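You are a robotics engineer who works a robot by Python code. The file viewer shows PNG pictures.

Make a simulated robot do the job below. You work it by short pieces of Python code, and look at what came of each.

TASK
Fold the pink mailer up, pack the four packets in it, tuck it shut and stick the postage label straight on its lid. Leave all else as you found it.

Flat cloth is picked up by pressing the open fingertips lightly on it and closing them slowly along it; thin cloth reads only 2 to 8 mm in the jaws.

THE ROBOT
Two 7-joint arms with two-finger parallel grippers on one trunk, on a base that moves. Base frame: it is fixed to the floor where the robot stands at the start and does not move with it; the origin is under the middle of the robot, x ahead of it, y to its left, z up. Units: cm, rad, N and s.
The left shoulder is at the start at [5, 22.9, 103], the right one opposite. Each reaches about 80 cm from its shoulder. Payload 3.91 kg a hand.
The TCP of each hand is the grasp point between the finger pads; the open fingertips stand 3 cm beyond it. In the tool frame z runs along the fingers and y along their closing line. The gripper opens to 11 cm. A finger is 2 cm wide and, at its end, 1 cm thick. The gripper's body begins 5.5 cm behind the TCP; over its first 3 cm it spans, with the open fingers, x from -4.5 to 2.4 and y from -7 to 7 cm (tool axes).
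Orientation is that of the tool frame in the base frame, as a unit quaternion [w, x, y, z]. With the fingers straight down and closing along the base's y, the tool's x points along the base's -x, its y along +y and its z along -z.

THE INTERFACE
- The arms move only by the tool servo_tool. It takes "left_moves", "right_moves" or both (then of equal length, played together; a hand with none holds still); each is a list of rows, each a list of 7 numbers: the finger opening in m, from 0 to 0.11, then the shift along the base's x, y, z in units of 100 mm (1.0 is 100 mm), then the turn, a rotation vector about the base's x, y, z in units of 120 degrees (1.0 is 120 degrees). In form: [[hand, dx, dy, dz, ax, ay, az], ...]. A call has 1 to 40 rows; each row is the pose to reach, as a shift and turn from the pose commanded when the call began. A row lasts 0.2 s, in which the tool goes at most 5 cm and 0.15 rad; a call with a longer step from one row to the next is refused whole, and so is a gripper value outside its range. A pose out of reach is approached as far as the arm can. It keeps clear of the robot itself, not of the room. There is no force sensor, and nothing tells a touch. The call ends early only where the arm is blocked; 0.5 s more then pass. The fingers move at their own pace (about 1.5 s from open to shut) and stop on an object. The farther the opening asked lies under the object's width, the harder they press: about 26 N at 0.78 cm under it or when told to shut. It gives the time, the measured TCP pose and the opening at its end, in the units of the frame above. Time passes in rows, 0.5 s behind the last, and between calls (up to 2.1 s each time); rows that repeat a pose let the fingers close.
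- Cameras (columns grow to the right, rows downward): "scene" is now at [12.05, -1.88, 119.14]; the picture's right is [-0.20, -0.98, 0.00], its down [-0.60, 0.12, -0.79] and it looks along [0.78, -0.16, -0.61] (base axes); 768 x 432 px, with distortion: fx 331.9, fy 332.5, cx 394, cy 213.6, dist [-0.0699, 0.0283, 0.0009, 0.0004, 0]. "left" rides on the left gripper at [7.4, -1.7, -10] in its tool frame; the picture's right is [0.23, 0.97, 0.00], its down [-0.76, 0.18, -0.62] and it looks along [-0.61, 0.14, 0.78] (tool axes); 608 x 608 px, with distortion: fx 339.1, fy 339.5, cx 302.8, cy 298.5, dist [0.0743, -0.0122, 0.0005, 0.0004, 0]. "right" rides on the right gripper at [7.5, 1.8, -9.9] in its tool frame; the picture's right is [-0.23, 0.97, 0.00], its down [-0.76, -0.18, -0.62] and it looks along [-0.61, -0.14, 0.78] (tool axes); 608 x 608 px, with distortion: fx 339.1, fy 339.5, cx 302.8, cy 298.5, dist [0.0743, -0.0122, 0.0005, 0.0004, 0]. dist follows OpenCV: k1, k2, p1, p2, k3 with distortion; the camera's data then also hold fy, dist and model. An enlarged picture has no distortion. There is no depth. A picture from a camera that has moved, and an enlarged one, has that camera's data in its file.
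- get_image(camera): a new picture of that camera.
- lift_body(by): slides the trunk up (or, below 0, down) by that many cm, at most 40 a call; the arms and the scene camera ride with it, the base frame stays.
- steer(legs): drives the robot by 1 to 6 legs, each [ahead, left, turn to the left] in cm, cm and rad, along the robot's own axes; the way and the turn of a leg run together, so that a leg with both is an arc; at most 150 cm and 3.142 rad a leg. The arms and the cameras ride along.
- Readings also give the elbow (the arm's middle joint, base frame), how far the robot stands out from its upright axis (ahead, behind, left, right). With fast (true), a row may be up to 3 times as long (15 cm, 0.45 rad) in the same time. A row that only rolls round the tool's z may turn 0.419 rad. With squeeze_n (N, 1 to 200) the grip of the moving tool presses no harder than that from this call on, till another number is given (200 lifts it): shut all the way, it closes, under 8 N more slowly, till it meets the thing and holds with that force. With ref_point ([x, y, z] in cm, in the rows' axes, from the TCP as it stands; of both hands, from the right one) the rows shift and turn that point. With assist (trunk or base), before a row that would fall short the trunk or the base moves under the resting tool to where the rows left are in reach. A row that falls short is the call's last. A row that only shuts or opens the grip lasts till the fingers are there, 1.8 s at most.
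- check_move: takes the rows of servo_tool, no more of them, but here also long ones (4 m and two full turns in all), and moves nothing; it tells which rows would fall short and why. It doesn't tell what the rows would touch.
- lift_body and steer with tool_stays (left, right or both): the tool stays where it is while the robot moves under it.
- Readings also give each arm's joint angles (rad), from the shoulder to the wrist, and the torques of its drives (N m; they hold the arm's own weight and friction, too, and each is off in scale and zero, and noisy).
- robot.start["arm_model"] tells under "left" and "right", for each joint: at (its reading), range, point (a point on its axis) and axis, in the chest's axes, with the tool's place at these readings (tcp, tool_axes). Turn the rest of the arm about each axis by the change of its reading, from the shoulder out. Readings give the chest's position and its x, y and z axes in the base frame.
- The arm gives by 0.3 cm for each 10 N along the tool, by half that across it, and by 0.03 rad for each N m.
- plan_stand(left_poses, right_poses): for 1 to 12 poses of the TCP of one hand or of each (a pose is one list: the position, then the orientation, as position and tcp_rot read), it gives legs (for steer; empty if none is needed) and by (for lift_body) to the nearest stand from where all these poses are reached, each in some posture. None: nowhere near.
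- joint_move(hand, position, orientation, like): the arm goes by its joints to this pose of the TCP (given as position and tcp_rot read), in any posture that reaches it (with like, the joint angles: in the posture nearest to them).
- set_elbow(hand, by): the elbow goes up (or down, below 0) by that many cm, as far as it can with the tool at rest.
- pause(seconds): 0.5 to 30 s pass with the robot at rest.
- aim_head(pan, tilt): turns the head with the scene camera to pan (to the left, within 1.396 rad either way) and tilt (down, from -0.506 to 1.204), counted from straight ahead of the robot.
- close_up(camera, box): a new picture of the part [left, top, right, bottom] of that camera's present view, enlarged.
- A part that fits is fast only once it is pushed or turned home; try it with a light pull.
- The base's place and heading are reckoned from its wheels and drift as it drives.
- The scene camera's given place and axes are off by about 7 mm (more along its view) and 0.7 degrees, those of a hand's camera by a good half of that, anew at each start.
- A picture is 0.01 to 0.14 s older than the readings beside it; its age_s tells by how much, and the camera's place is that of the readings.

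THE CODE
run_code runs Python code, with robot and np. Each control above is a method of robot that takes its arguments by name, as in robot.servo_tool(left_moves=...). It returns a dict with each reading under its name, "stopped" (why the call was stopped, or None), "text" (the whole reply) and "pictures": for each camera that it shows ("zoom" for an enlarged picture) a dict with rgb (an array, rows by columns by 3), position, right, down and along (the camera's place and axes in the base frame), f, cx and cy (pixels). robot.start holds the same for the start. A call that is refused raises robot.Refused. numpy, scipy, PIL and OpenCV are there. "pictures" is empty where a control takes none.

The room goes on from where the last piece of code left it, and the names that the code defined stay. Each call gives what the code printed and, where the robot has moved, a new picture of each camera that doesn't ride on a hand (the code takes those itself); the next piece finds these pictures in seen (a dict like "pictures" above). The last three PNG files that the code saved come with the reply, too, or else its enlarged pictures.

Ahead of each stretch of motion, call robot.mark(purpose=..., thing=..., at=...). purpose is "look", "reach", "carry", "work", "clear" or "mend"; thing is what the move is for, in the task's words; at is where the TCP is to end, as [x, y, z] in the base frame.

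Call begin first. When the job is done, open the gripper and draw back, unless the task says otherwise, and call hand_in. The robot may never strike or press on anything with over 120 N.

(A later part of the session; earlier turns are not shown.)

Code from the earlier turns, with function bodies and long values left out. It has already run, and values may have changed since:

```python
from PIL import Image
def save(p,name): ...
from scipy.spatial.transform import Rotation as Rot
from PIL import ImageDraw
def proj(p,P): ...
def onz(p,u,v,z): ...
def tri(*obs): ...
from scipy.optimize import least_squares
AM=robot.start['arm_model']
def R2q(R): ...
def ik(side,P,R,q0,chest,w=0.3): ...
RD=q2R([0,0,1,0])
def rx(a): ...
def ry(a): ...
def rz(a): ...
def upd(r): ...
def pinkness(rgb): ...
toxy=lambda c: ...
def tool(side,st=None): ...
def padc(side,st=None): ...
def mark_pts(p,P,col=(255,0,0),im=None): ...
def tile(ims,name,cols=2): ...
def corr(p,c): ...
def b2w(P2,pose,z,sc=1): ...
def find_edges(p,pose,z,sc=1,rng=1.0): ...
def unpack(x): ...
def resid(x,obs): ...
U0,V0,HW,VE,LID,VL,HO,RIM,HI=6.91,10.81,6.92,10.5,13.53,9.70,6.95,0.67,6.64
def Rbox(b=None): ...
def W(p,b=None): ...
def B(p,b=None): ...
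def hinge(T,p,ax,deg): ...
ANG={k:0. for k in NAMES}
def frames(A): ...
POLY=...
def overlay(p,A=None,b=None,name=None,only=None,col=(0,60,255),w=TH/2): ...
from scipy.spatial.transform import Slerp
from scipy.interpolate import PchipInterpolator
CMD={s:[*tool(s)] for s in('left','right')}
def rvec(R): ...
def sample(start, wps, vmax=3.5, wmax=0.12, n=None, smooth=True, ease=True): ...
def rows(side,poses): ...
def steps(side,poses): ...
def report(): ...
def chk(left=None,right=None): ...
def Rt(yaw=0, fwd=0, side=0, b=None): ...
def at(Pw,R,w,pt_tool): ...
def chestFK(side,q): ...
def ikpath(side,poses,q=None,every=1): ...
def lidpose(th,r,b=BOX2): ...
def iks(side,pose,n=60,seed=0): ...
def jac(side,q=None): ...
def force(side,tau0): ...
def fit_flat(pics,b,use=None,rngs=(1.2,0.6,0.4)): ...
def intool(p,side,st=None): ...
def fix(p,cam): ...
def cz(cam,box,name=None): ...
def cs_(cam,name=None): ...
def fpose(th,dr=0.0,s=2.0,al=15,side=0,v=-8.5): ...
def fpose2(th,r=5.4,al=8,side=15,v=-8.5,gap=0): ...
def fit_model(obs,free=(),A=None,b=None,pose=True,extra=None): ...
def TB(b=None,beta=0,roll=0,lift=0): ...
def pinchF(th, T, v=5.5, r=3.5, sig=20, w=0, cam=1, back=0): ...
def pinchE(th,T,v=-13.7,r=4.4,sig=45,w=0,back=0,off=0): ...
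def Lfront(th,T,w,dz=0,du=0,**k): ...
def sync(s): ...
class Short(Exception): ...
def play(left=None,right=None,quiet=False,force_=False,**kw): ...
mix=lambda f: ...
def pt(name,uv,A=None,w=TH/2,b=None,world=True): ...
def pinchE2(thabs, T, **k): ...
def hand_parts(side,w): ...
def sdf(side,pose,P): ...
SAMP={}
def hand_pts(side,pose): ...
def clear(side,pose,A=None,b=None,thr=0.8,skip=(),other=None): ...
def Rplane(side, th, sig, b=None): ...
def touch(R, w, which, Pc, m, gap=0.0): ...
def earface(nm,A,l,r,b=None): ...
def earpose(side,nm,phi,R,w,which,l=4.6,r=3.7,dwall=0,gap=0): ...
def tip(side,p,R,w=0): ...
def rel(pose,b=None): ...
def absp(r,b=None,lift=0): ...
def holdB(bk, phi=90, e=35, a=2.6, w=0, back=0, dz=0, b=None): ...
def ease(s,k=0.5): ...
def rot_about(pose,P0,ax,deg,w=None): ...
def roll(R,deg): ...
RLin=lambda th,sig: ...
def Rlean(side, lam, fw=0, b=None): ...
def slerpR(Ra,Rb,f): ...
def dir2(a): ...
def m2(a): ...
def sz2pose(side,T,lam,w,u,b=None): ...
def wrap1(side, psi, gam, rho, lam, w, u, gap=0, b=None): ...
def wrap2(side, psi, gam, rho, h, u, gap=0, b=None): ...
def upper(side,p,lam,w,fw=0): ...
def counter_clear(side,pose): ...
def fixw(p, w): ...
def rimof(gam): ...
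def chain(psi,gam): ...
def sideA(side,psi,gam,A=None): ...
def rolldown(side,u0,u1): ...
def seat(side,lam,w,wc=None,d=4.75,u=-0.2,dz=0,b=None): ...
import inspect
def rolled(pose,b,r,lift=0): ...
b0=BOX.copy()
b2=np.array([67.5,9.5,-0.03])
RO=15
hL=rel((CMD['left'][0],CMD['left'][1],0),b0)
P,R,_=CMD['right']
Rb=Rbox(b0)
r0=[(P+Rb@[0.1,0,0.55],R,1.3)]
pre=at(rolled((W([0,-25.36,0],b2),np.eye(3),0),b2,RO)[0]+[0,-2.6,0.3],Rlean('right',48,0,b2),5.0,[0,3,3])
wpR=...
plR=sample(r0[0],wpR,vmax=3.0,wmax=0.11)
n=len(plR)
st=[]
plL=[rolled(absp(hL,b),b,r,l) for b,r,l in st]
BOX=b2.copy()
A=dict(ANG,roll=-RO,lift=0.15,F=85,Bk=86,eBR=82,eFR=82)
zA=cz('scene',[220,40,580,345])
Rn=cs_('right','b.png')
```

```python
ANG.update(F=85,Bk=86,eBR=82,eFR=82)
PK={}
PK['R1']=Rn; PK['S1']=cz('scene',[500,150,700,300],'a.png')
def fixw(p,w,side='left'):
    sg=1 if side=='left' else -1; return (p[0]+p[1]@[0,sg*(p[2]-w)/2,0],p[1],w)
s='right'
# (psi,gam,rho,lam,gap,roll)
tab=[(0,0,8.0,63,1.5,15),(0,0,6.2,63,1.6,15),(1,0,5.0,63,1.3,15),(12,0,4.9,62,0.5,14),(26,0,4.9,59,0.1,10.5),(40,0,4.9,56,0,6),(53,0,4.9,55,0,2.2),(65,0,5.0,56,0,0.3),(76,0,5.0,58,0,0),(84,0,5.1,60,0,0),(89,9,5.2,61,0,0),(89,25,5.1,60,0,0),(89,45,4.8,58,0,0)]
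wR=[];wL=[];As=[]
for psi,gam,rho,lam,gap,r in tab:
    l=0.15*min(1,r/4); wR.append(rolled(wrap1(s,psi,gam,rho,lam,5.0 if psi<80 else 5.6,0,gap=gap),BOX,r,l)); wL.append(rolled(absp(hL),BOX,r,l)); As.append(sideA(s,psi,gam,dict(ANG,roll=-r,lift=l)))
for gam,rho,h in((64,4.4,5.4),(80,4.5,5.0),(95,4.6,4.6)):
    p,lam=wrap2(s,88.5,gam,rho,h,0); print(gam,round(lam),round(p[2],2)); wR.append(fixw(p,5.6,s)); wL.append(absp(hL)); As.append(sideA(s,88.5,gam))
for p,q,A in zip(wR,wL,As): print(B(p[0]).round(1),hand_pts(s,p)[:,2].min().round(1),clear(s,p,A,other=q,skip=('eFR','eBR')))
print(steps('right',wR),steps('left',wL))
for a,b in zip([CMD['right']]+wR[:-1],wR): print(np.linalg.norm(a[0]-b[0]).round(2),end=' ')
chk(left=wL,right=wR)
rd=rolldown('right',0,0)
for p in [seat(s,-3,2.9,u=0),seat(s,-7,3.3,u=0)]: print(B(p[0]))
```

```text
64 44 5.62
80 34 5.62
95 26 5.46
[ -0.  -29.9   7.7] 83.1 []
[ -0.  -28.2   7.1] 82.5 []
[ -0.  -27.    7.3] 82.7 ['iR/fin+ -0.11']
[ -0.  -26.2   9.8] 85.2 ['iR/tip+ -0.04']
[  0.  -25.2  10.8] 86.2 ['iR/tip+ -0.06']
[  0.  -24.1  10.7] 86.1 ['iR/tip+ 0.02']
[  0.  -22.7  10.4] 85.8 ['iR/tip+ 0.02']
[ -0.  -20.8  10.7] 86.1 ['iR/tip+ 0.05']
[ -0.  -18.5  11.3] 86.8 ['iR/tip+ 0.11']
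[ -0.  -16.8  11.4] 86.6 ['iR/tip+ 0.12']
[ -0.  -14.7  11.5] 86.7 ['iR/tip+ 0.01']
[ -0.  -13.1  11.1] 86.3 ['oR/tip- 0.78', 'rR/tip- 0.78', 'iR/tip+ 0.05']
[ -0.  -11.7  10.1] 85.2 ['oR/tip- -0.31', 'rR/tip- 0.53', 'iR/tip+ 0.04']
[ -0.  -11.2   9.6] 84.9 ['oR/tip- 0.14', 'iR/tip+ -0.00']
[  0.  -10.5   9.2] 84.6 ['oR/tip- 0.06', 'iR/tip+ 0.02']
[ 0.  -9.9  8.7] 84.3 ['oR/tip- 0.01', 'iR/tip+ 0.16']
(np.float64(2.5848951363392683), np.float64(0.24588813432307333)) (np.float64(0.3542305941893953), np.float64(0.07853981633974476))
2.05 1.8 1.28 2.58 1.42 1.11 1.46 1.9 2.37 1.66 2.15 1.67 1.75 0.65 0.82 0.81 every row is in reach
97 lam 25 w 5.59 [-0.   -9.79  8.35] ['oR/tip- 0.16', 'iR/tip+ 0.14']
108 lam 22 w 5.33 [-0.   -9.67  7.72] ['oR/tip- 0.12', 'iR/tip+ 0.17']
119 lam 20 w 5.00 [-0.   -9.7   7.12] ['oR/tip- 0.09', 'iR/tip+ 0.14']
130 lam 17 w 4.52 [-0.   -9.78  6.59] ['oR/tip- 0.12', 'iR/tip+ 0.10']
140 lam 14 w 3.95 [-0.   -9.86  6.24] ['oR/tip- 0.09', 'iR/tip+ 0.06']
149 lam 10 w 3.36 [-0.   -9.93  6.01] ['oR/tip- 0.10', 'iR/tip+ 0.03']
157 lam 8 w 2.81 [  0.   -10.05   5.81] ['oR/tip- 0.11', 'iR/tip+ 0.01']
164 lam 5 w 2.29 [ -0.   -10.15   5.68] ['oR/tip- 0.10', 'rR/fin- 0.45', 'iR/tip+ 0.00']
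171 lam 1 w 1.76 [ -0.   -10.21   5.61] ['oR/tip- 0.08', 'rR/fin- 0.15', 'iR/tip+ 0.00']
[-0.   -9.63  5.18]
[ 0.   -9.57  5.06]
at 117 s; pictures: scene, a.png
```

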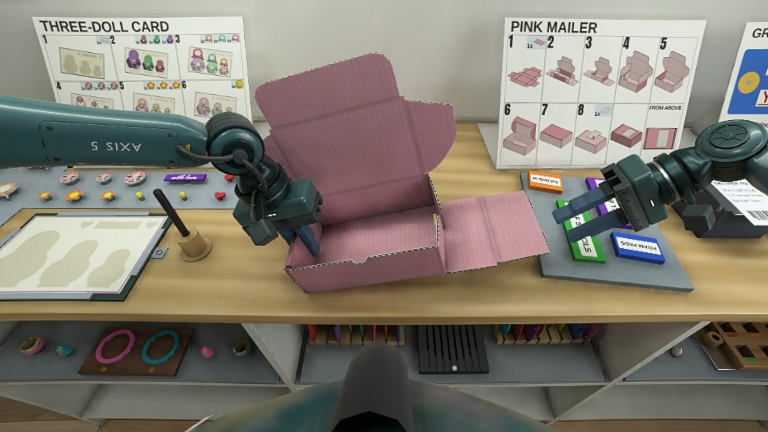

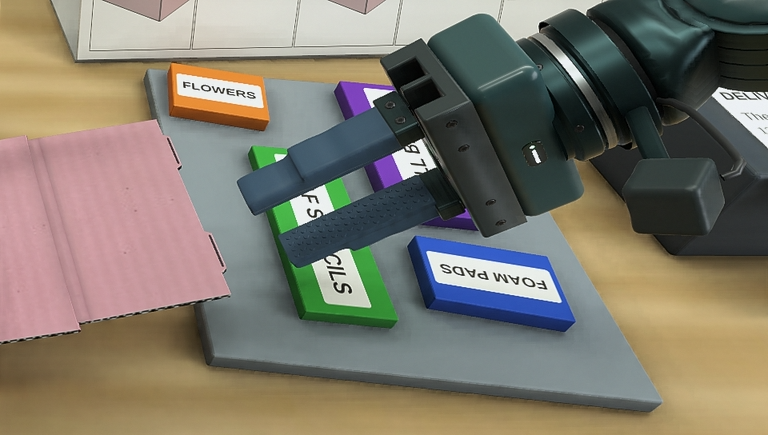

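```python
def sample2(wL,wR,vmax=2.5,wmax=0.11,ease=True,sL=None,sR=None):
    KL=[sL or CMD['left']]+list(wL); KR=[sR or CMD['right']]+list(wR)
    f=lambda a,b:max(np.linalg.norm(b[0]-a[0])/vmax,np.linalg.norm(rvec(b[1]@a[1].T))/wmax,1e-3)
    d=np.array([max(f(KL[i],KL[i+1]),f(KR[i],KR[i+1])) for i in range(len(wL))]); T=np.r_[0,np.cumsum(d)]
    n=max(1,int(np.ceil(T[-1]*(1.1 if ease else 1)))); s=np.arange(1,n+1)/n
    if ease and n>3: s=s-0.3*np.sin(2*np.pi*s)/(2*np.pi)
    t=np.clip(s*T[-1],0,T[-1]); out=[]
    for K in(KL,KR):
        fp=PchipInterpolator(T,np.array([k[0] for k in K])); sl=Slerp(T,Rot.from_matrix([k[1] for k in K]))
        out.append([(np.array(fp(ti)),sl(ti).as_matrix(),K[min(max(np.searchsorted(T,ti-1e-9),1),len(K)-1)][2]) for ti in t])
    return out
wR[11]=wrap1(s,89,25,5.1,59,5.6,0); wR[12]=wrap1(s,89,45,4.8,52,5.6,0)
print(clear(s,wR[12],As[12],skip=('eFR','eBR')))
pL,pR=sample2(wL,wR,vmax=1.7,wmax=0.11); print(len(pL),steps('right',pR),steps('left',pL))
robot.mark(purpose='work',thing='pink mailer (raise the right side wall and turn its inner half in)',at=wR[-1][0].tolist())
play(left=pL,right=pR)
A=sideA('right',88.5,95)
zA=cz('scene',[260,130,520,325],'a.png'); Rn=cs_('right','b.png'); overlay(Rn,A,name='c.png',only=['oR','rR','iR','base','F','eFR'])
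```

```text
['oR/tip- 0.04', 'rR/tip- 0.49', 'iR/tip+ 0.02']
20 (np.float64(1.9848457710738163), np.float64(0.10323286265784813)) (np.float64(0.4822602806702), np.float64(0.10031285207322156))
left P [67.65 19.87 84.7 ] err [ 0.04 -0.12  0.05] rot err [ 0.   -0.01  0.  ] w 0.89 
   q [1.787, 0.527, -2.094, 1.782, -1.468, 1.129, -1.948] tau [12.44, -2.08, 7.41, -1.01, 0.35, -0.44, -0.07]
right P [67.25 -0.31 88.7 ] err [0.05 0.05 0.04] rot err [ 0. -0.  0.] w 5.61 
   q [1.559, 0.705, -1.73, 1.803, 1.763, -1.016, 1.004] tau [11.39, -1.67, 5.76, -0.22, 0.22, 0.61, 0.06]
t 121.8 chest [22.73, 9.11, 111.2] stopped None
at 122 s; pictures: scene, a.png, b.png, c.png
```

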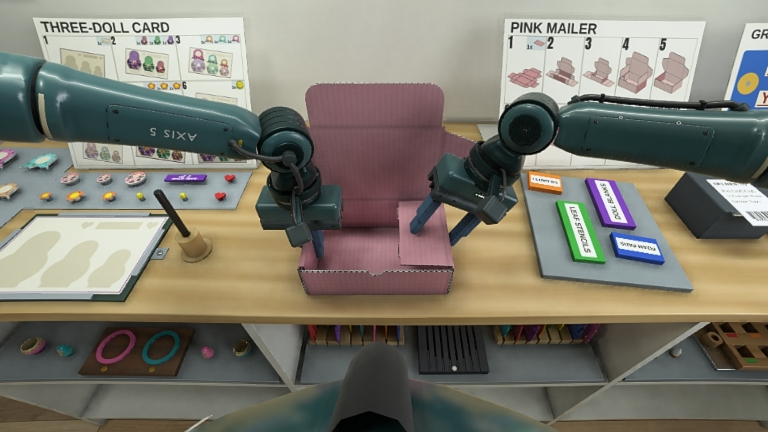

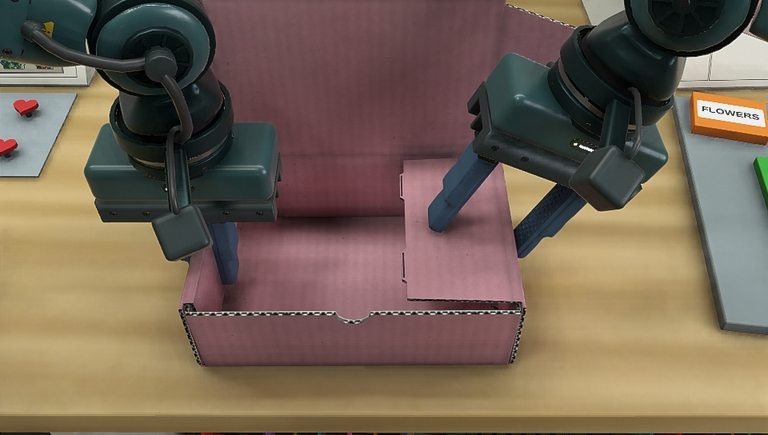

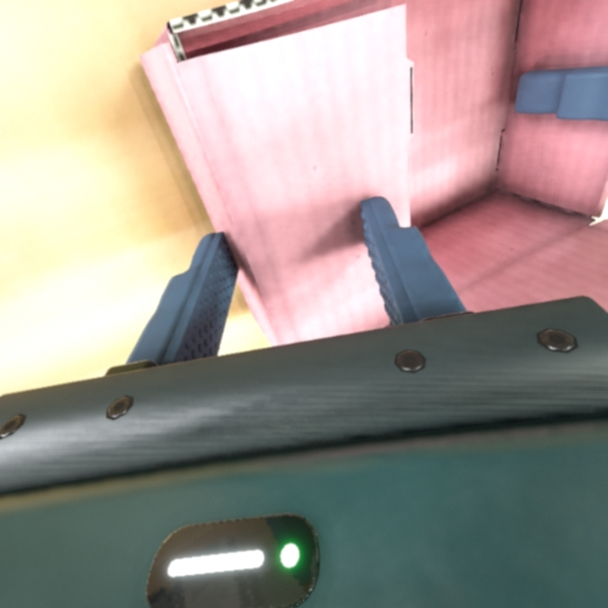

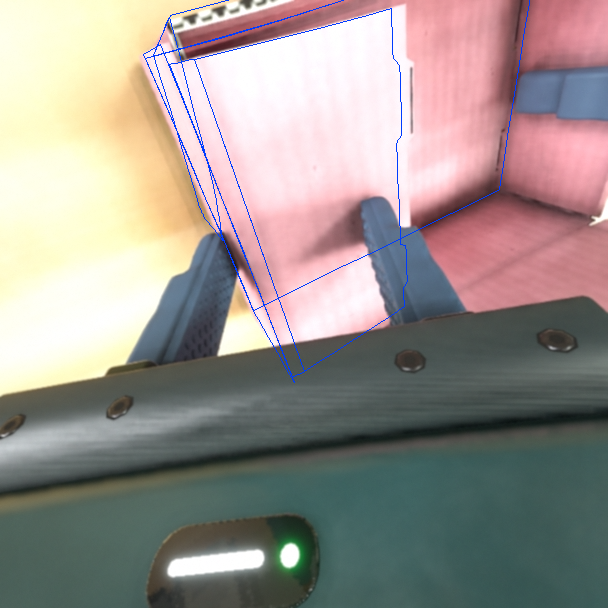

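```python
PK['S2']=cz('scene',[515,160,705,300],'a.png')
zR=cz('right',[120,0,440,320]); overlay(zR,A,name='b.png',only=['oR','rR','iR','base','F','eFR'],w=0.0); save(zR,'c.png')
```

```text
at 122 s; pictures: a.png, b.png, c.png
```

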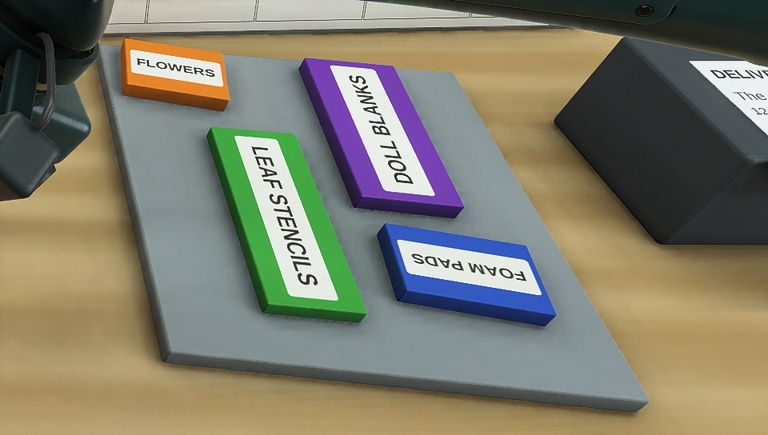

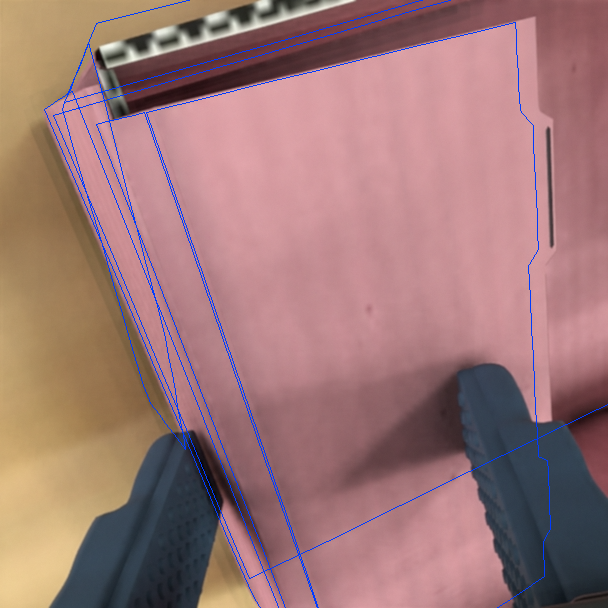

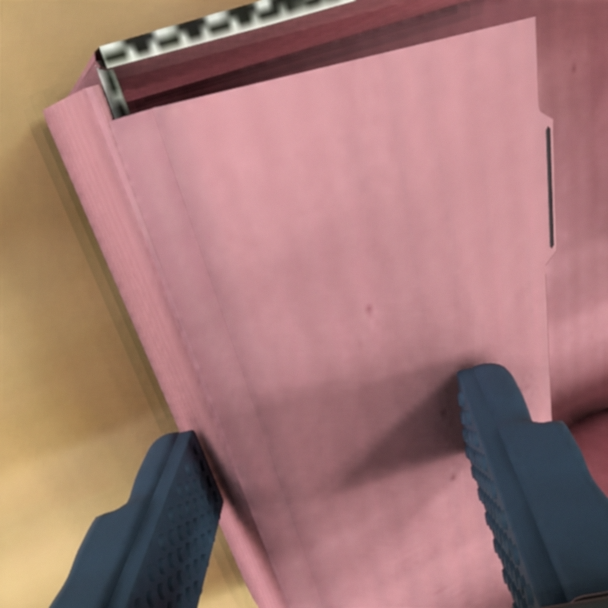

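```python
ANG.update(F=88,Bk=88)
seq=[]
for gam,rho,h in((104,4.8,4.0),(115,5.05,3.4),(126,5.3,2.9),(137,5.45,2.55),(146,5.55,2.35)):
    p,lam=wrap2(s,90,gam,rho,h,0,gap=0.08); seq.append(p); print(gam,round(lam,1),round(p[2],2))
seq+=[seat(s,-2.5,3.5,u=0),seat(s,-7,3.3,u=0),seat(s,-6.3,2.95,2.75,u=0),seat(s,-5.5,2.6,2.35,u=0),seat(s,-4.5,2.25,1.95,u=0),seat(s,-3.5,1.9,1.55,u=0),seat(s,-2.3,1.55,1.15,u=0),seat(s,-1.2,1.25,0.75,u=0),seat(s,0,1.0,0,u=0)]
for p,wr in zip(seq,[None]*7+[2.95,2.6,2.25,1.9,1.55,1.25,1.0]):
    w=wr or p[2]; t=B(p[0]+p[1]@[0,w/2,3]); d=np.array([t[1]+V0-0.67,7.1-t[2]]); print('w %.2f rho %.2f gam %.0f'%(p[2],np.linalg.norm(d),180-np.degrees(np.arctan2(d[0]-0.15,d[1]))),B(p[0]).round(2),clear(s,p,sideA(s,90,165),other=CMD['left'],thr=0.4,skip=('eFR','eBR','oR','iR','rR')))
print(steps(s,seq)); chk(right=seq)
```

```text
104 21.5 5.59
115 17.9 5.47
126 13.7 5.16
137 8.8 4.59
146 3.8 4.0
w 5.59 rho 4.39 gam 102 [ 0.   -9.54  7.97] []
w 5.47 rho 4.70 gam 114 [-0.   -9.36  7.25] []
w 5.16 rho 4.99 gam 125 [ 0.   -9.24  6.58] []
w 4.59 rho 5.19 gam 137 [-0.   -9.23  6.01] []
w 4.00 rho 5.32 gam 146 [-0.   -9.25  5.63] []
w 3.50 rho 5.56 gam 155 [ 0.   -9.32  5.18] []
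w 3.30 rho 5.53 gam 162 [ 0.   -9.57  5.06] []
w 2.75 rho 5.38 gam 165 [-0.   -9.72  5.1 ] []
w 2.35 rho 5.24 gam 167 [ 0.   -9.86  5.13] []
w 1.95 rho 5.11 gam 170 [ -0.   -10.01   5.17] []
w 1.55 rho 5.01 gam 173 [  0.   -10.15   5.2 ] []
w 1.15 rho 4.93 gam 176 [  0.   -10.29   5.22] []
w 0.75 rho 4.88 gam 178 [  0.   -10.4    5.24] []
w 0.00 rho 4.85 gam 180 [ -0.   -10.49   5.25] []
(np.float64(0.7686132963310485), np.float64(0.1106509241127986))
every row is in reach
at 122 s; pictures: scene
```

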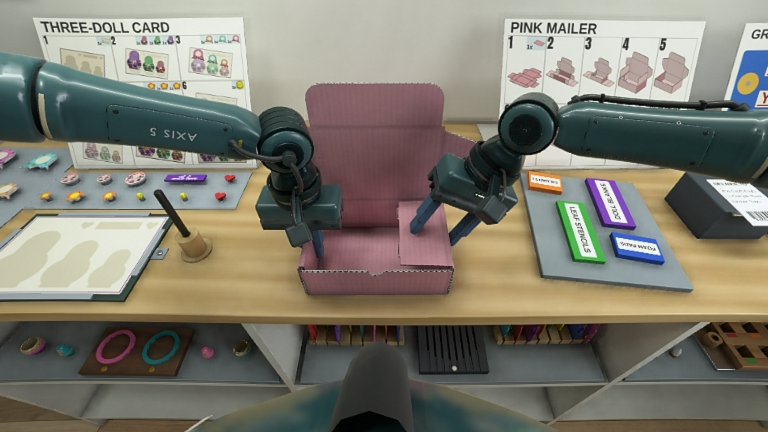

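```python
seq[0]=fixw(seq[0],5.6,s); seq[1]=fixw(seq[1],5.6,s); seq[6]=seat(s,-7,3.3,3.15,u=0)
robot.mark(purpose='work',thing='pink mailer (roll the right inner wall in and press it out against the ears)',at=seq[-1][0].tolist())
play(right=seq+[seq[-1]])
A=sideA('right',90,180); A['rR']=90; A['iR']=90
Rn=cs_('right','a.png'); zR=cz('right',[150,0,430,280],'b.png'); overlay(zR,A,name='c.png',only=['oR','rR','iR','base','F','eFR'],w=0.0)
```

```text
left P [67.66 19.89 84.71] err [ 0.05 -0.1   0.06] rot err [ 0. -0. -0.] w 0.89 
   q [1.805, 0.52, -2.11, 1.784, -1.452, 1.122, -1.953] tau [12.44, -2.6, 8.36, -1.5, 0.46, -0.79, -0.01]
right P [67.17 -0.98 85.42] err [-0.02  0.01  0.17] rot err [-0. -0.  0.] w 0.86 
   q [1.681, 0.45, -1.92, 1.716, 1.623, -1.264, 1.229] tau [11.28, -2.19, 4.94, 0.1, 0.47, 0.39, 0.06]
t 125.3 chest [22.58, 9.08, 111.1] stopped None
at 125 s; pictures: scene, a.png, b.png, c.png
```

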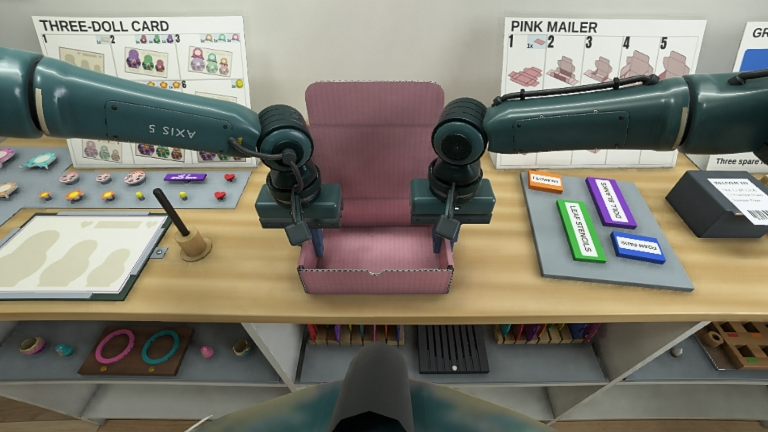

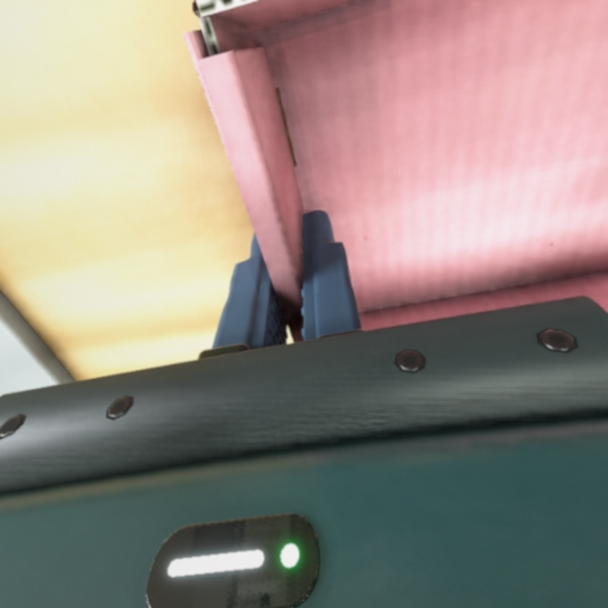

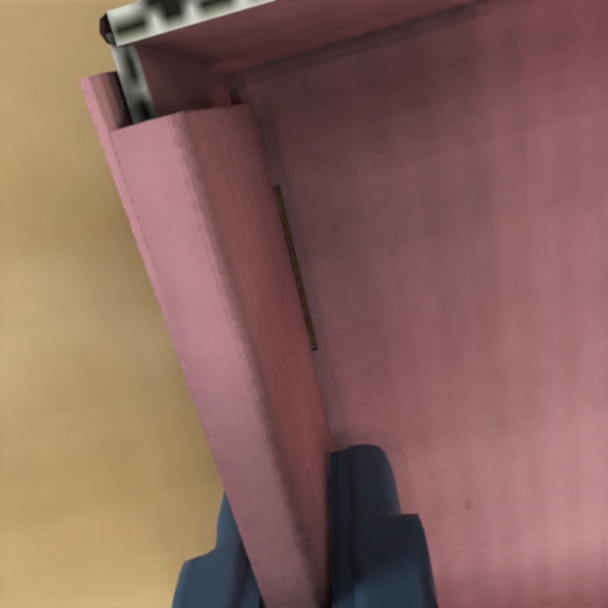

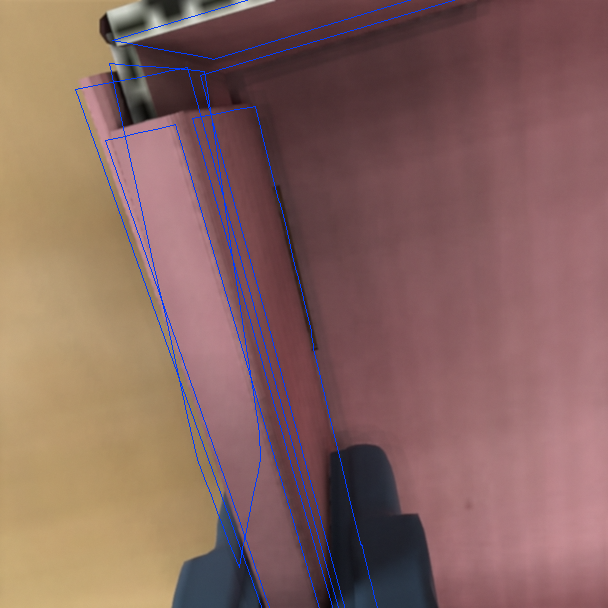

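```python
robot.mark(purpose='work',thing='pink mailer (press the right tabs home)',at=(CMD['right'][0]-[0,0,0.7]).tolist())
P,R,_=CMD['right']; z0=zR
play(right=[(P-[0,0,0.15],R,0),(P-[0,0,0.4],R,0),(P-[0,0,0.7],R,0)],squeeze_n=5)
zR=cz('right',[150,0,430,280],'a.png'); z2=cz('right',[240,40,340,180],'b.png')
```

```text
left P [67.63 19.88 84.73] err [ 0.02 -0.11  0.08] rot err [ 0. -0. -0.] w 0.89 
   q [1.805, 0.522, -2.108, 1.784, -1.452, 1.122, -1.953] tau [11.97, -2.1, 7.5, -1.8, 0.46, -0.63, -0.17]
right P [67.17 -1.03 85.01] err [-0.02 -0.04  0.46] rot err [0.   0.   0.01] w 0.95 
   q [1.67, 0.45, -1.92, 1.709, 1.62, -1.257, 1.22] tau [8.62, -2.49, 3.75, -0.26, 0.21, 0.78, 0.0]
t 126.0 chest [22.54, 9.09, 111.1] stopped None
at 126 s; pictures: scene, a.png, b.png
```

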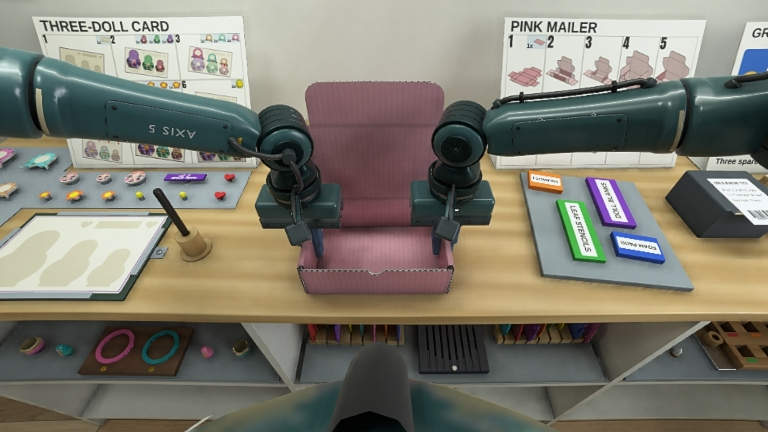

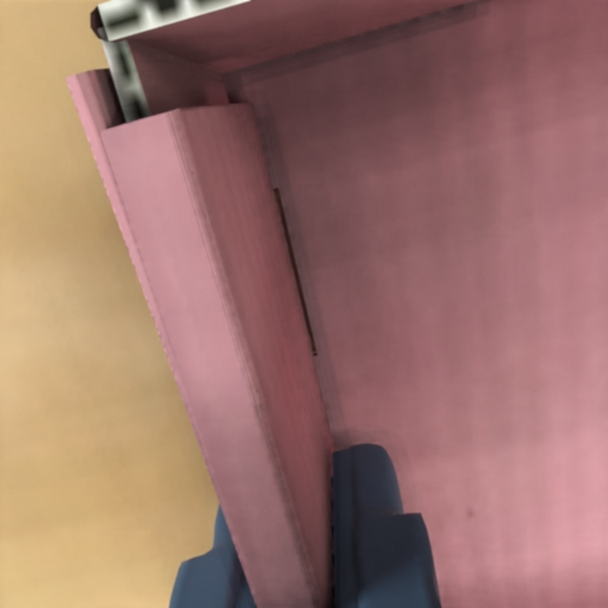

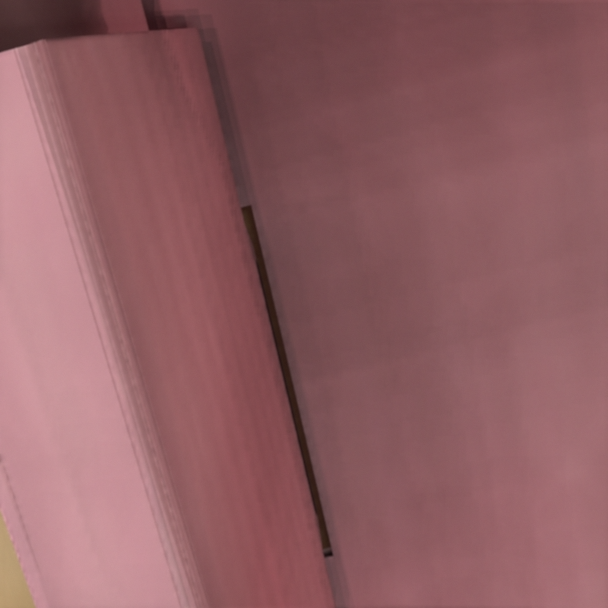

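```python
robot.mark(purpose='clear',thing='pink mailer (let go of the right wall)',at=(P-[0,0,0.3]).tolist())
play(right=[(P-[0,0,0.3],R,2.8)],squeeze_n=200)
Rn=cs_('right','c.png'); zR=cz('right',[150,0,430,280],'a.png'); z2=cz('right',[180,10,320,180],'b.png')
```

```text
left P [67.69 19.84 84.68] err [ 0.08 -0.15  0.03] rot err [-0.   -0.01  0.  ] w 0.89 
   q [1.805, 0.522, -2.108, 1.784, -1.45, 1.121, -1.953] tau [12.54, -1.2, 6.54, -1.21, -0.03, -0.09, -0.02]
right P [67.17 -1.13 84.78] err [-0.02 -0.14 -0.17] rot err [-0. -0.  0.] w 2.84 
   q [1.669, 0.452, -1.922, 1.714, 1.618, -1.255, 1.225] tau [13.77, 0.01, 6.23, -1.06, 0.09, 0.12, -0.03]
t 126.7 chest [22.59, 9.08, 111.07] stopped None
at 127 s; pictures: scene, c.png, a.png, b.png
```

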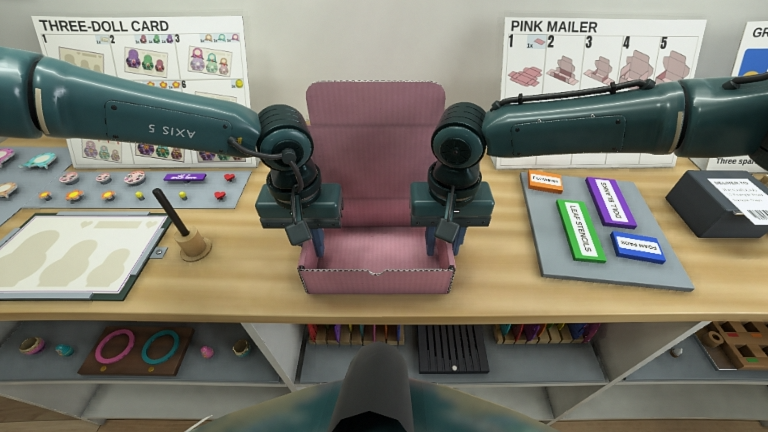

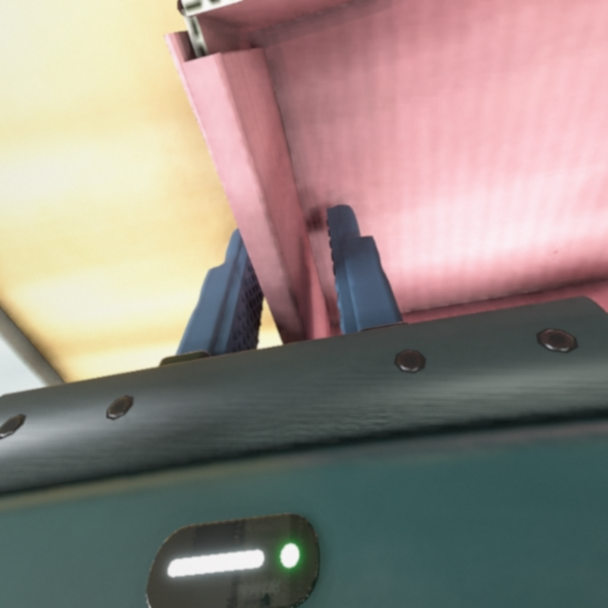

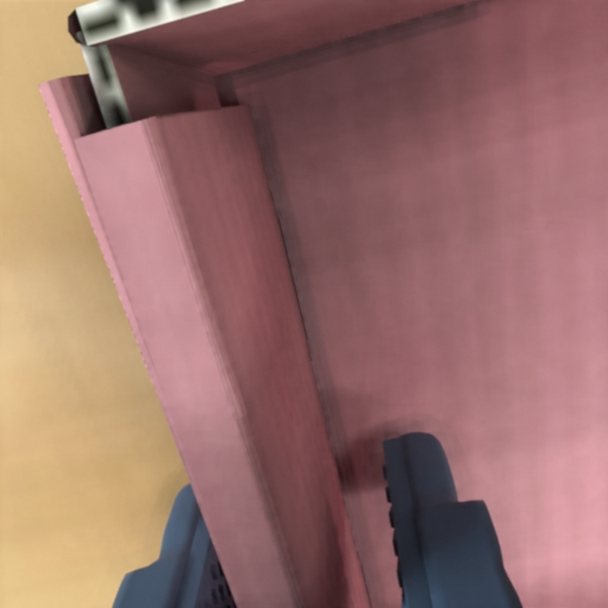

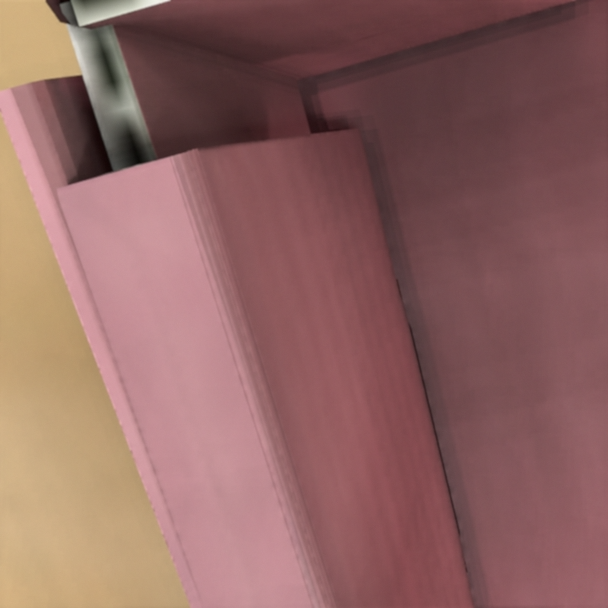

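```python
ANG.update(oR=90,rR=90,iR=90,eFR=90,eBR=90,eFL=90,eBL=90)
Ln=cs_('left','a.png')
print(proj(Ln,np.array([W([u,-10,0.3]) for u in(-6,-3.6,3.6,6)])),proj(Rn,np.array([W([u,10,0.3]) for u in(-6,-3.6,3.6,6)])))
PK['S3']=cz('scene',[515,160,705,300],'b.png')
zS=cz('scene',[285,195,470,300],'c.png')
```

```text
[[-406.47 -132.33]
 [-372.68  -35.37]
 [-213.31  200.23]
 [-175.39  250.93]] [[ 997.2  -145.78]
 [ 956.43  -45.21]
 [ 805.12  188.62]
 [ 769.41  239.4 ]]
at 127 s; pictures: a.png, b.png, c.png
```

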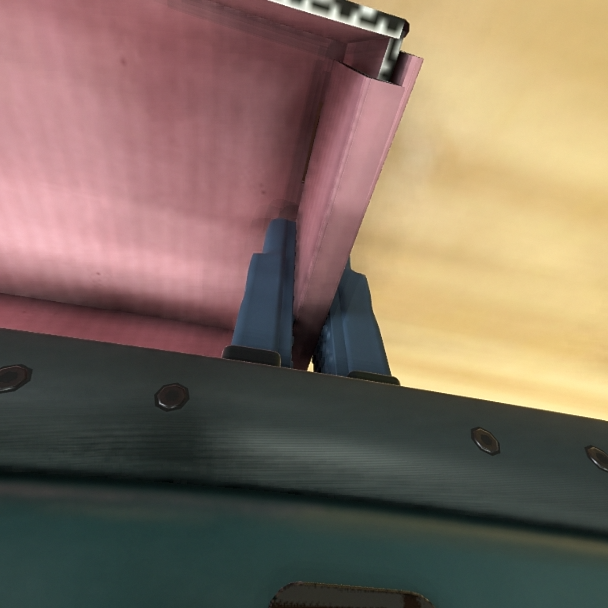

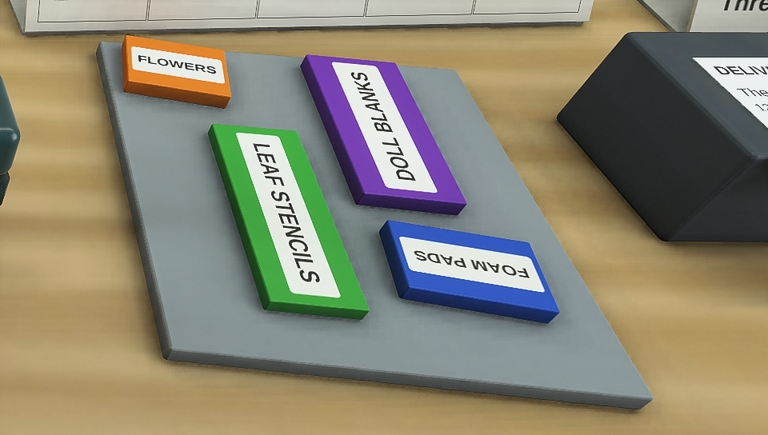

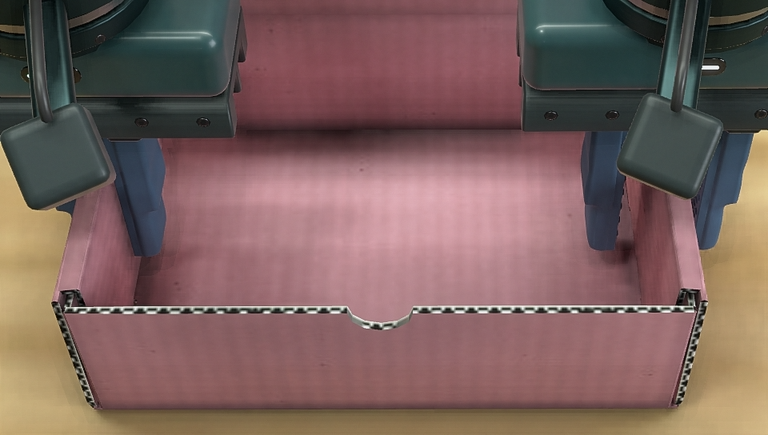

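```python
S3=PK['S3']; R1=PK['R1']
print('tray corner',tri((S3,172,351),(R1,212,117)),'bottom on table',onz(S3,171,360,80))
print('green NL top',tri((S3,267,303),(R1,141,219)))
print('green NR top',tri((S3,369,311),(R1,0,265)))
def corner(x,sx,sy,top,zt):
    c,s_=np.cos(x[2]),np.sin(x[2]); return np.array([x[0]+c*sx*x[3]/2-s_*sy*x[4]/2,x[1]+s_*sx*x[3]/2+c*sy*x[4]/2,zt+(x[5] if top else 0)])
def fitpk(obs,x0,zt):
    def f(x): return np.concatenate([(proj(p,corner(x,sx,sy,t,zt)[None])[0]-px)*np.linalg.norm(corner(x,sx,sy,t,zt)-p['position'])/p['f'] for p,sx,sy,t,px in obs])
    so=least_squares(f,x0,loss='soft_l1',f_scale=0.1); print(so.x.round(2),'res %.2f'%abs(so.fun).max()); return so.x
OB={'green':[(1,1,1,(214,124)),(1,-1,1,(297,130)),(-1,-1,1,(369,311)),(-1,1,1,(267,303)),(-1,1,0,(263,310)),(-1,-1,0,(362,319)),(1,1,0,(208,133))],
'purple':[(1,1,1,(305,55)),(1,-1,1,(397,63)),(-1,-1,1,(466,205)),(-1,1,1,(361,193)),(-1,1,0,(356,205)),(-1,-1,0,(459,215)),(1,1,0,(300,65))],
'blue':[(1,1,1,(387,220)),(1,-1,1,(529,241)),(-1,-1,1,(559,313)),(-1,1,1,(409,287)),(-1,1,0,(400,298)),(-1,-1,0,(549,323)),(1,1,0,(379,232))],
'orange':[(1,1,1,(125,36)),(1,-1,1,(226,50)),(-1,-1,1,(231,96)),(-1,1,1,(127,79)),(-1,1,0,(124,92)),(-1,-1,0,(227,108))]}
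PP={}
for k,o in OB.items():
    print(k,end=' '); PP[k]=fitpk([(S3,a,b,t,np.array(px,float)) for a,b,t,px in o],[75,-30,0,8,5,1.5],80.8)
print([onz(S3,*p,80.8).round(1) for p in((172,351),(653,400),(455,70),(100,43))])
```

```text
tray corner (array([ 62.61, -17.08,  81.  ]), [0.09, 0.09]) bottom on table [ 62.59 -17.41  80.  ]
green NL top (array([ 64.91, -22.91,  81.76]), [0.03, 0.03])
green NR top (array([ 63.93, -27.85,  82.15]), [0.03, 0.03])
green [ 71.68 -26.93  -0.17  14.17   5.2    0.8 ] res 0.13
purple [ 78.59 -36.24  -0.19  13.18   5.92   0.91] res 0.10
blue [ 67.1  -35.44  -0.26   5.02   7.52   1.  ] res 0.09
orange [ 84.64 -25.17 -12.85   4.85   6.65   1.07] res 0.13
[array([ 62.6, -17.2,  80.8]), array([ 58.9, -40.8,  80.8]), array([ 84.7, -45.2,  80.8]), array([ 88.4, -21.3,  80.8])]
at 127 s; pictures: none, as the robot has not moved
```

```python
ZTR=80.95
for k,o in OB.items():
    print(k,end=' '); PP[k]=fitpk([(S3,a,b,t,np.array(px,float)) for a,b,t,px in o],[PP[k][0],PP[k][1],-0.2,PP[k][3],PP[k][4],1],ZTR)
LEAN=np.radians(14)
def Rpk(yaw,lean=LEAN): return rz(np.degrees(yaw))@ry(-np.degrees(lean))@RD if abs(rz(90)[0,1]+1)<1e-6 else None
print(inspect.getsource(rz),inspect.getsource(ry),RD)
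print(Rpk(0).round(2))
```

```text
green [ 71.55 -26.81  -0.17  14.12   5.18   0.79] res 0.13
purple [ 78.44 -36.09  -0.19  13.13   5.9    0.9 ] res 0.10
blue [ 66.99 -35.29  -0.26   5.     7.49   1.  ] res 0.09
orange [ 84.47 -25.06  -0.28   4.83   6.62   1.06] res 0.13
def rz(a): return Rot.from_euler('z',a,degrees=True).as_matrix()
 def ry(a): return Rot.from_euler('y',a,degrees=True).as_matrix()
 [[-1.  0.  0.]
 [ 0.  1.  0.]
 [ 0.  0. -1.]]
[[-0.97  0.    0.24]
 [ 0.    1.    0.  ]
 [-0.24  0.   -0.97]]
at 127 s; pictures: none, as the robot has not moved
```

```python
def grasp(k,dz=0,w=None,back=0):
    x=PP[k]; R=Rpk(x[2]); f=np.array([np.cos(x[2]),np.sin(x[2]),0]); p=at(np.array([x[0],x[1],ZTR+0.36+dz])+0.1*f,R,x[4]+1.45 if w is None else w,[0,0,3]); return (p[0]-back*R[:,2],R,p[2])
PL={'purple':(-0.4,-0.8,0.3),'green':(-0.4,-0.8,1.2),'blue':(-0.3,-4.7,2.0),'orange':(-0.3,0.7,2.0)}
def place(k,dz=0,w=0,du=0,dv=0):
    u,v,h=PL[k]; yaw=BOX[2]+np.pi/2; R=Rpk(yaw); return at(W([u+du,v+0.1+dv,h+0.36+0.08+dz]),R,w,[0,0,3])
def pkpts(k,pose):
    g=grasp(k); x=PP[k]; C=np.array([corner(x,a,b,t,ZTR) for a in np.linspace(-1,1,7) for b in(-1,0,1) for t in(0,1)]); return (C-g[0])@g[1]@pose[1].T+pose[0]
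def pkclear(k,pose):
    Pk=pkpts(k,pose); out=[]
    for n in POLY:
        if n in('base',): continue
        Q=pt(n,SAMP[n]); d=np.linalg.norm(Pk[:,None]-Q[None],axis=2).min()
        if d<1.3: out.append('%s %.1f'%(n,d))
    d=min(v.min() for v in sdf('left',CMD['left'],Pk).values())
    if d<1.5: out.append('left %.1f'%d)
    return out
def carry(k):
    g=grasp(k,w=0); p=place(k); top=place(k,dz=8.6-PL[k][2]); Rm_=slerpR(g[1],p[1],0.62)
    mid=at([66.8+0.25*(g[0][0]-67),-17.5,89.0],Rm_,0,[0,0,3])
    near=at(W([-0.5,-9.5,9.6]),slerpR(g[1],p[1],0.92),0,[0,0,3])
    return [grasp(k,dz=2.2,w=0),mid,near,place(k,dz=8.3-PL[k][2],dv=-1.2),place(k,dz=3.0),p]
for k in PL:
    wp=carry(k); pl=sample(grasp(k,w=0),wp,vmax=3.6,wmax=0.125); print(k,len(pl))
    for i,p in enumerate(pl):
        c=clear('right',(p[0],p[1],PP[k][4]+1.0),other=CMD['left'],thr=0.8)+pkclear(k,p)
        if c: print('   ',i,c)
    ikpath('right',[grasp(k)]+wp,every=2)
```

```text
purple 22
    12 ['fR 1.2']
    17 ['left 1.0']
    19 ['hand 3.2']
    20 ['hand 3.2']
    21 ['base/tip- 0.23', 'table 0.50', 'hand 3.2']
0 [ 1.62  0.97 -1.94  1.25  1.6  -1.05  0.45] err 0.00 0.000 elbow [ 45. -39. 111.]
2 [ 1.77  1.03 -1.85  1.84  1.68 -1.2  -0.15] err 0.00 0.000 elbow [ 43. -40. 114.]
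4 [ 1.69  0.39 -1.75  1.69  1.74 -1.19 -0.32] err 0.00 0.000 elbow [ 55. -25. 114.]
6 [ 1.56  0.33 -1.84  1.63  1.62 -1.06 -0.31] err 0.00 0.000 elbow [ 56. -23. 110.]
green 21
    16 ['left 0.8']
    18 ['hand 3.2']
    19 ['hand 3.2']
    20 ['hand 3.2']
0 [ 1.71  1.06 -2.02  1.74  1.39 -1.07  0.87] err 0.00 0.000 elbow [ 42. -41. 113.]
2 [ 1.8   1.08 -1.88  1.91  1.67 -1.19 -0.13] err 0.00 0.000 elbow [ 42. -41. 114.]
4 [ 1.71  0.39 -1.77  1.69  1.75 -1.18 -0.32] err 0.00 0.000 elbow [ 55. -25. 115.]
6 [ 1.59  0.33 -1.85  1.64  1.64 -1.07 -0.31] err 0.00 0.000 elbow [ 56. -23. 111.]
blue 20
0 [ 1.71  1.32 -2.    1.79  1.37 -1.09  0.75] err 0.00 0.000 elbow [ 35. -44. 112.]
2 [ 1.79  1.11 -1.86  1.96  1.64 -1.21 -0.06] err 0.00 0.000 elbow [ 41. -41. 114.]
4 [ 1.69  0.51 -1.75  1.76  1.74 -1.2  -0.37] err 0.00 0.000 elbow [ 54. -28. 114.]
6 [ 1.59  0.45 -1.82  1.71  1.64 -1.1  -0.36] err 0.00 0.000 elbow [ 55. -27. 111.]
orange 22
    18 ['hand 3.3']
    19 ['hand 1.7']
    20 ['hand 1.7']
    21 ['hand 1.7']
0 [ 1.6   0.65 -1.93  1.09  1.59 -1.09  0.72] err 0.00 0.000 elbow [ 52. -32. 111.]
2 [ 1.75  1.   -1.83  1.78  1.68 -1.2  -0.13] err 0.00 0.000 elbow [ 44. -40. 114.]
4 [ 1.68  0.35 -1.74  1.66  1.74 -1.2  -0.3 ] err 0.00 0.000 elbow [ 56. -24. 114.]
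6 [ 1.58  0.29 -1.81  1.61  1.64 -1.1  -0.29] err 0.00 0.000 elbow [ 57. -22. 111.]
at 127 s; pictures: none, as the robot has not moved
```

```python
PL={'purple':(-0.4,-1.2,0.3),'green':(-0.4,-1.2,1.2),'blue':(-0.3,-5.6,2.0),'orange':(-0.3,0.0,2.0)}
P,R,_=CMD['right']; g=grasp('purple',back=6.5)
wp=[(P+[0,0,4.0],R,2.8),(P+[-0.3,-1.5,7.2],R,2.8),(np.array([68.5,-16,93.0]),slerpR(R,g[1],0.6),g[2]),g]
pl=sample(CMD['right'],wp,vmax=3.8,wmax=0.12); print(len(pl),steps('right',pl),[clear('right',p,other=CMD['left'],thr=0.5) for p in pl])
robot.mark(purpose='reach',thing='packet DOLL BLANKS',at=grasp('purple')[0].tolist())
play(right=pl)
def drawpk(p,name,keys=None):
    im=Image.fromarray(np.asarray(p['rgb']).astype(np.uint8)); d=ImageDraw.Draw(im)
    for k in keys or PP:
        for t in(0,1):
            C=np.array([corner(PP[k],a,b,t,ZTR) for a,b in((1,1),(1,-1),(-1,-1),(-1,1),(1,1))]); d.line([tuple(x) for x in proj(p,C)],fill=(255,0,0) if t else (255,255,0))
    im.save(name)
Rn=cs_('right','a.png'); drawpk(Rn,'b.png'); PK['R2']=Rn
```

```text
13 (np.float64(5.179213364753612), np.float64(0.0586941485191332)) [[], [], [], [], [], [], [], [], [], [], [], [], []]
Traceback (most recent call last):
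  File "code106", line 6, in <module>
    play(right=pl)
    ~~~~^^^^^^^^^^
  File "code37", line 16, in play
    t0=ST['t']; r=upd(robot.servo_tool(**a,**kw)); m=min(i+39,n-1)
                      ~~~~~~~~~~~~~~~~^^^^^^^^^^
Refused: row 6 steps farther than a row can; nothing moved
at 127 s; pictures: scene
```

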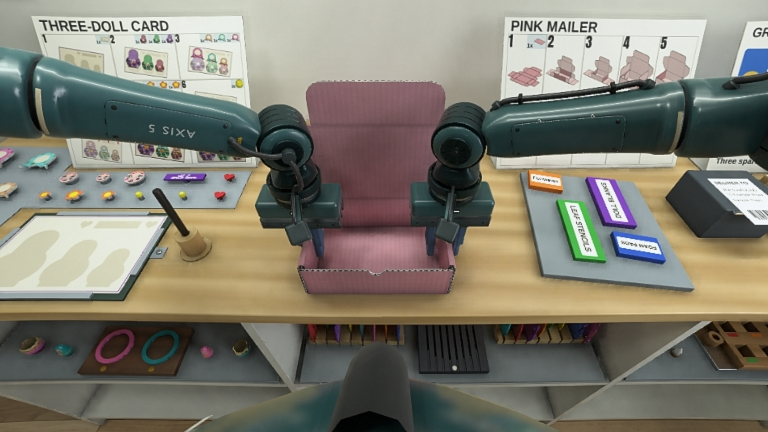

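```python
def path(side,wp,vmax=3.6,wmax=0.125,start=None,**k):
    st=start or CMD[side]; n=len(sample(st,wp,vmax=vmax,wmax=wmax,**k))
    while True:
        pl=sample(st,wp,vmax=vmax,wmax=wmax,n=n,**k); K=[st]+pl
        if max(np.linalg.norm(b[0]-a[0]) for a,b in zip(K[:-1],K[1:]))<4.85 and max(np.linalg.norm(rvec(b[1]@a[1].T)) for a,b in zip(K[:-1],K[1:]))<0.146: return pl
        n+=1
pl=path('right',wp); print(len(pl))
play(right=pl)
def drawpk(p,name,keys=None):
    im=Image.fromarray(np.asarray(p['rgb']).astype(np.uint8)); d=ImageDraw.Draw(im)
    for k in keys or PP:
        for t in(0,1):
            C=np.array([corner(PP[k],a,b,t,ZTR) for a,b in((1,1),(1,-1),(-1,-1),(-1,1),(1,1))]); d.line([tuple(x) for x in proj(p,C)],fill=(255,0,0) if t else (255,255,0))
    im.save(name)
Rn=cs_('right','a.png'); drawpk(Rn,'b.png'); PK['R2']=Rn
```

```text
14
left P [67.7  19.87 84.66] err [ 0.09 -0.12  0.01] rot err [-0.   -0.01  0.  ] w 0.89 
   q [1.806, 0.524, -2.107, 1.785, -1.45, 1.122, -1.953] tau [12.26, -1.42, 6.58, -1.94, 0.06, 0.08, -0.02]
right P [ 76.14 -35.53  90.46] err [-0.14  0.14 -0.07] rot err [0.01 0.01 0.01] w 7.37 
   q [1.759, 1.051, -1.915, 1.377, 1.593, -1.196, 0.473] tau [13.02, -1.47, 6.1, -1.09, -0.13, 0.32, 0.06]
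t 130.0 chest [22.74, 9.18, 110.93] stopped None
at 130 s; pictures: scene, a.png, b.png
```

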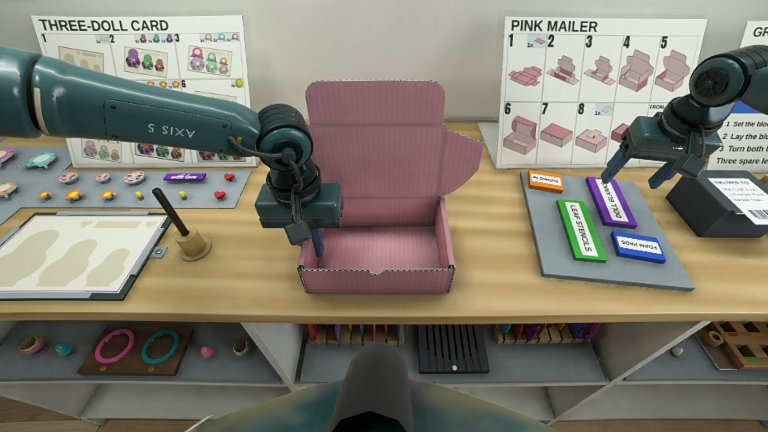

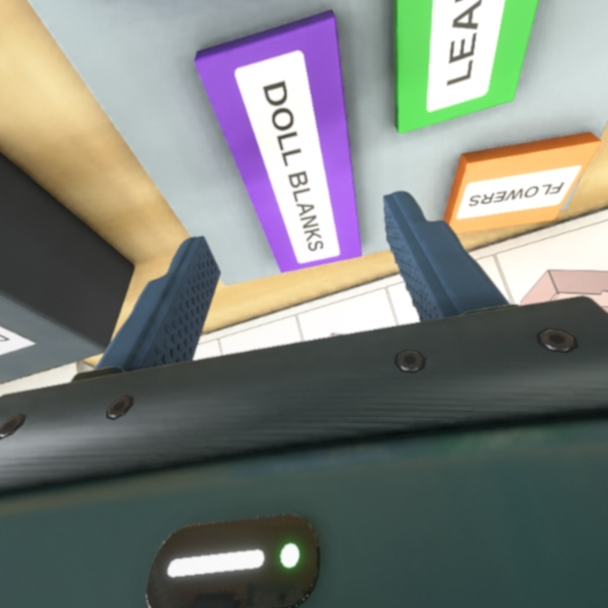

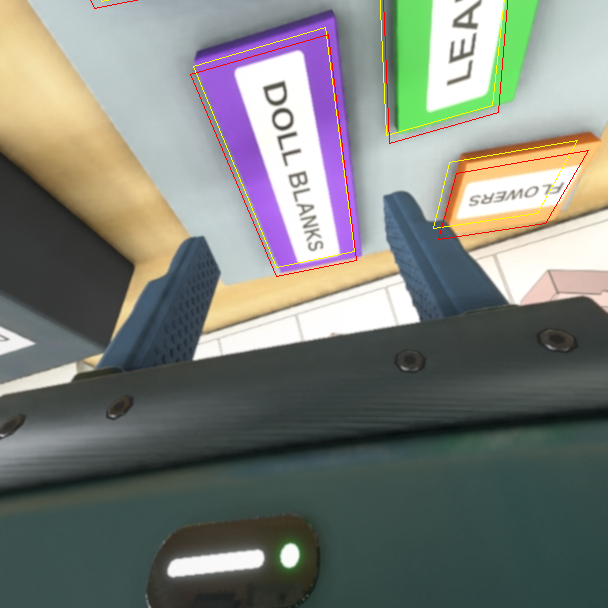

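```python
S4=cz('scene',[515,160,705,300],'a.png'); Z1=cz('right',[170,0,470,300],'b.png'); Z2=cz('right',[380,20,608,248],'c.png')
```

```text
at 130 s; pictures: a.png, b.png, c.png
```

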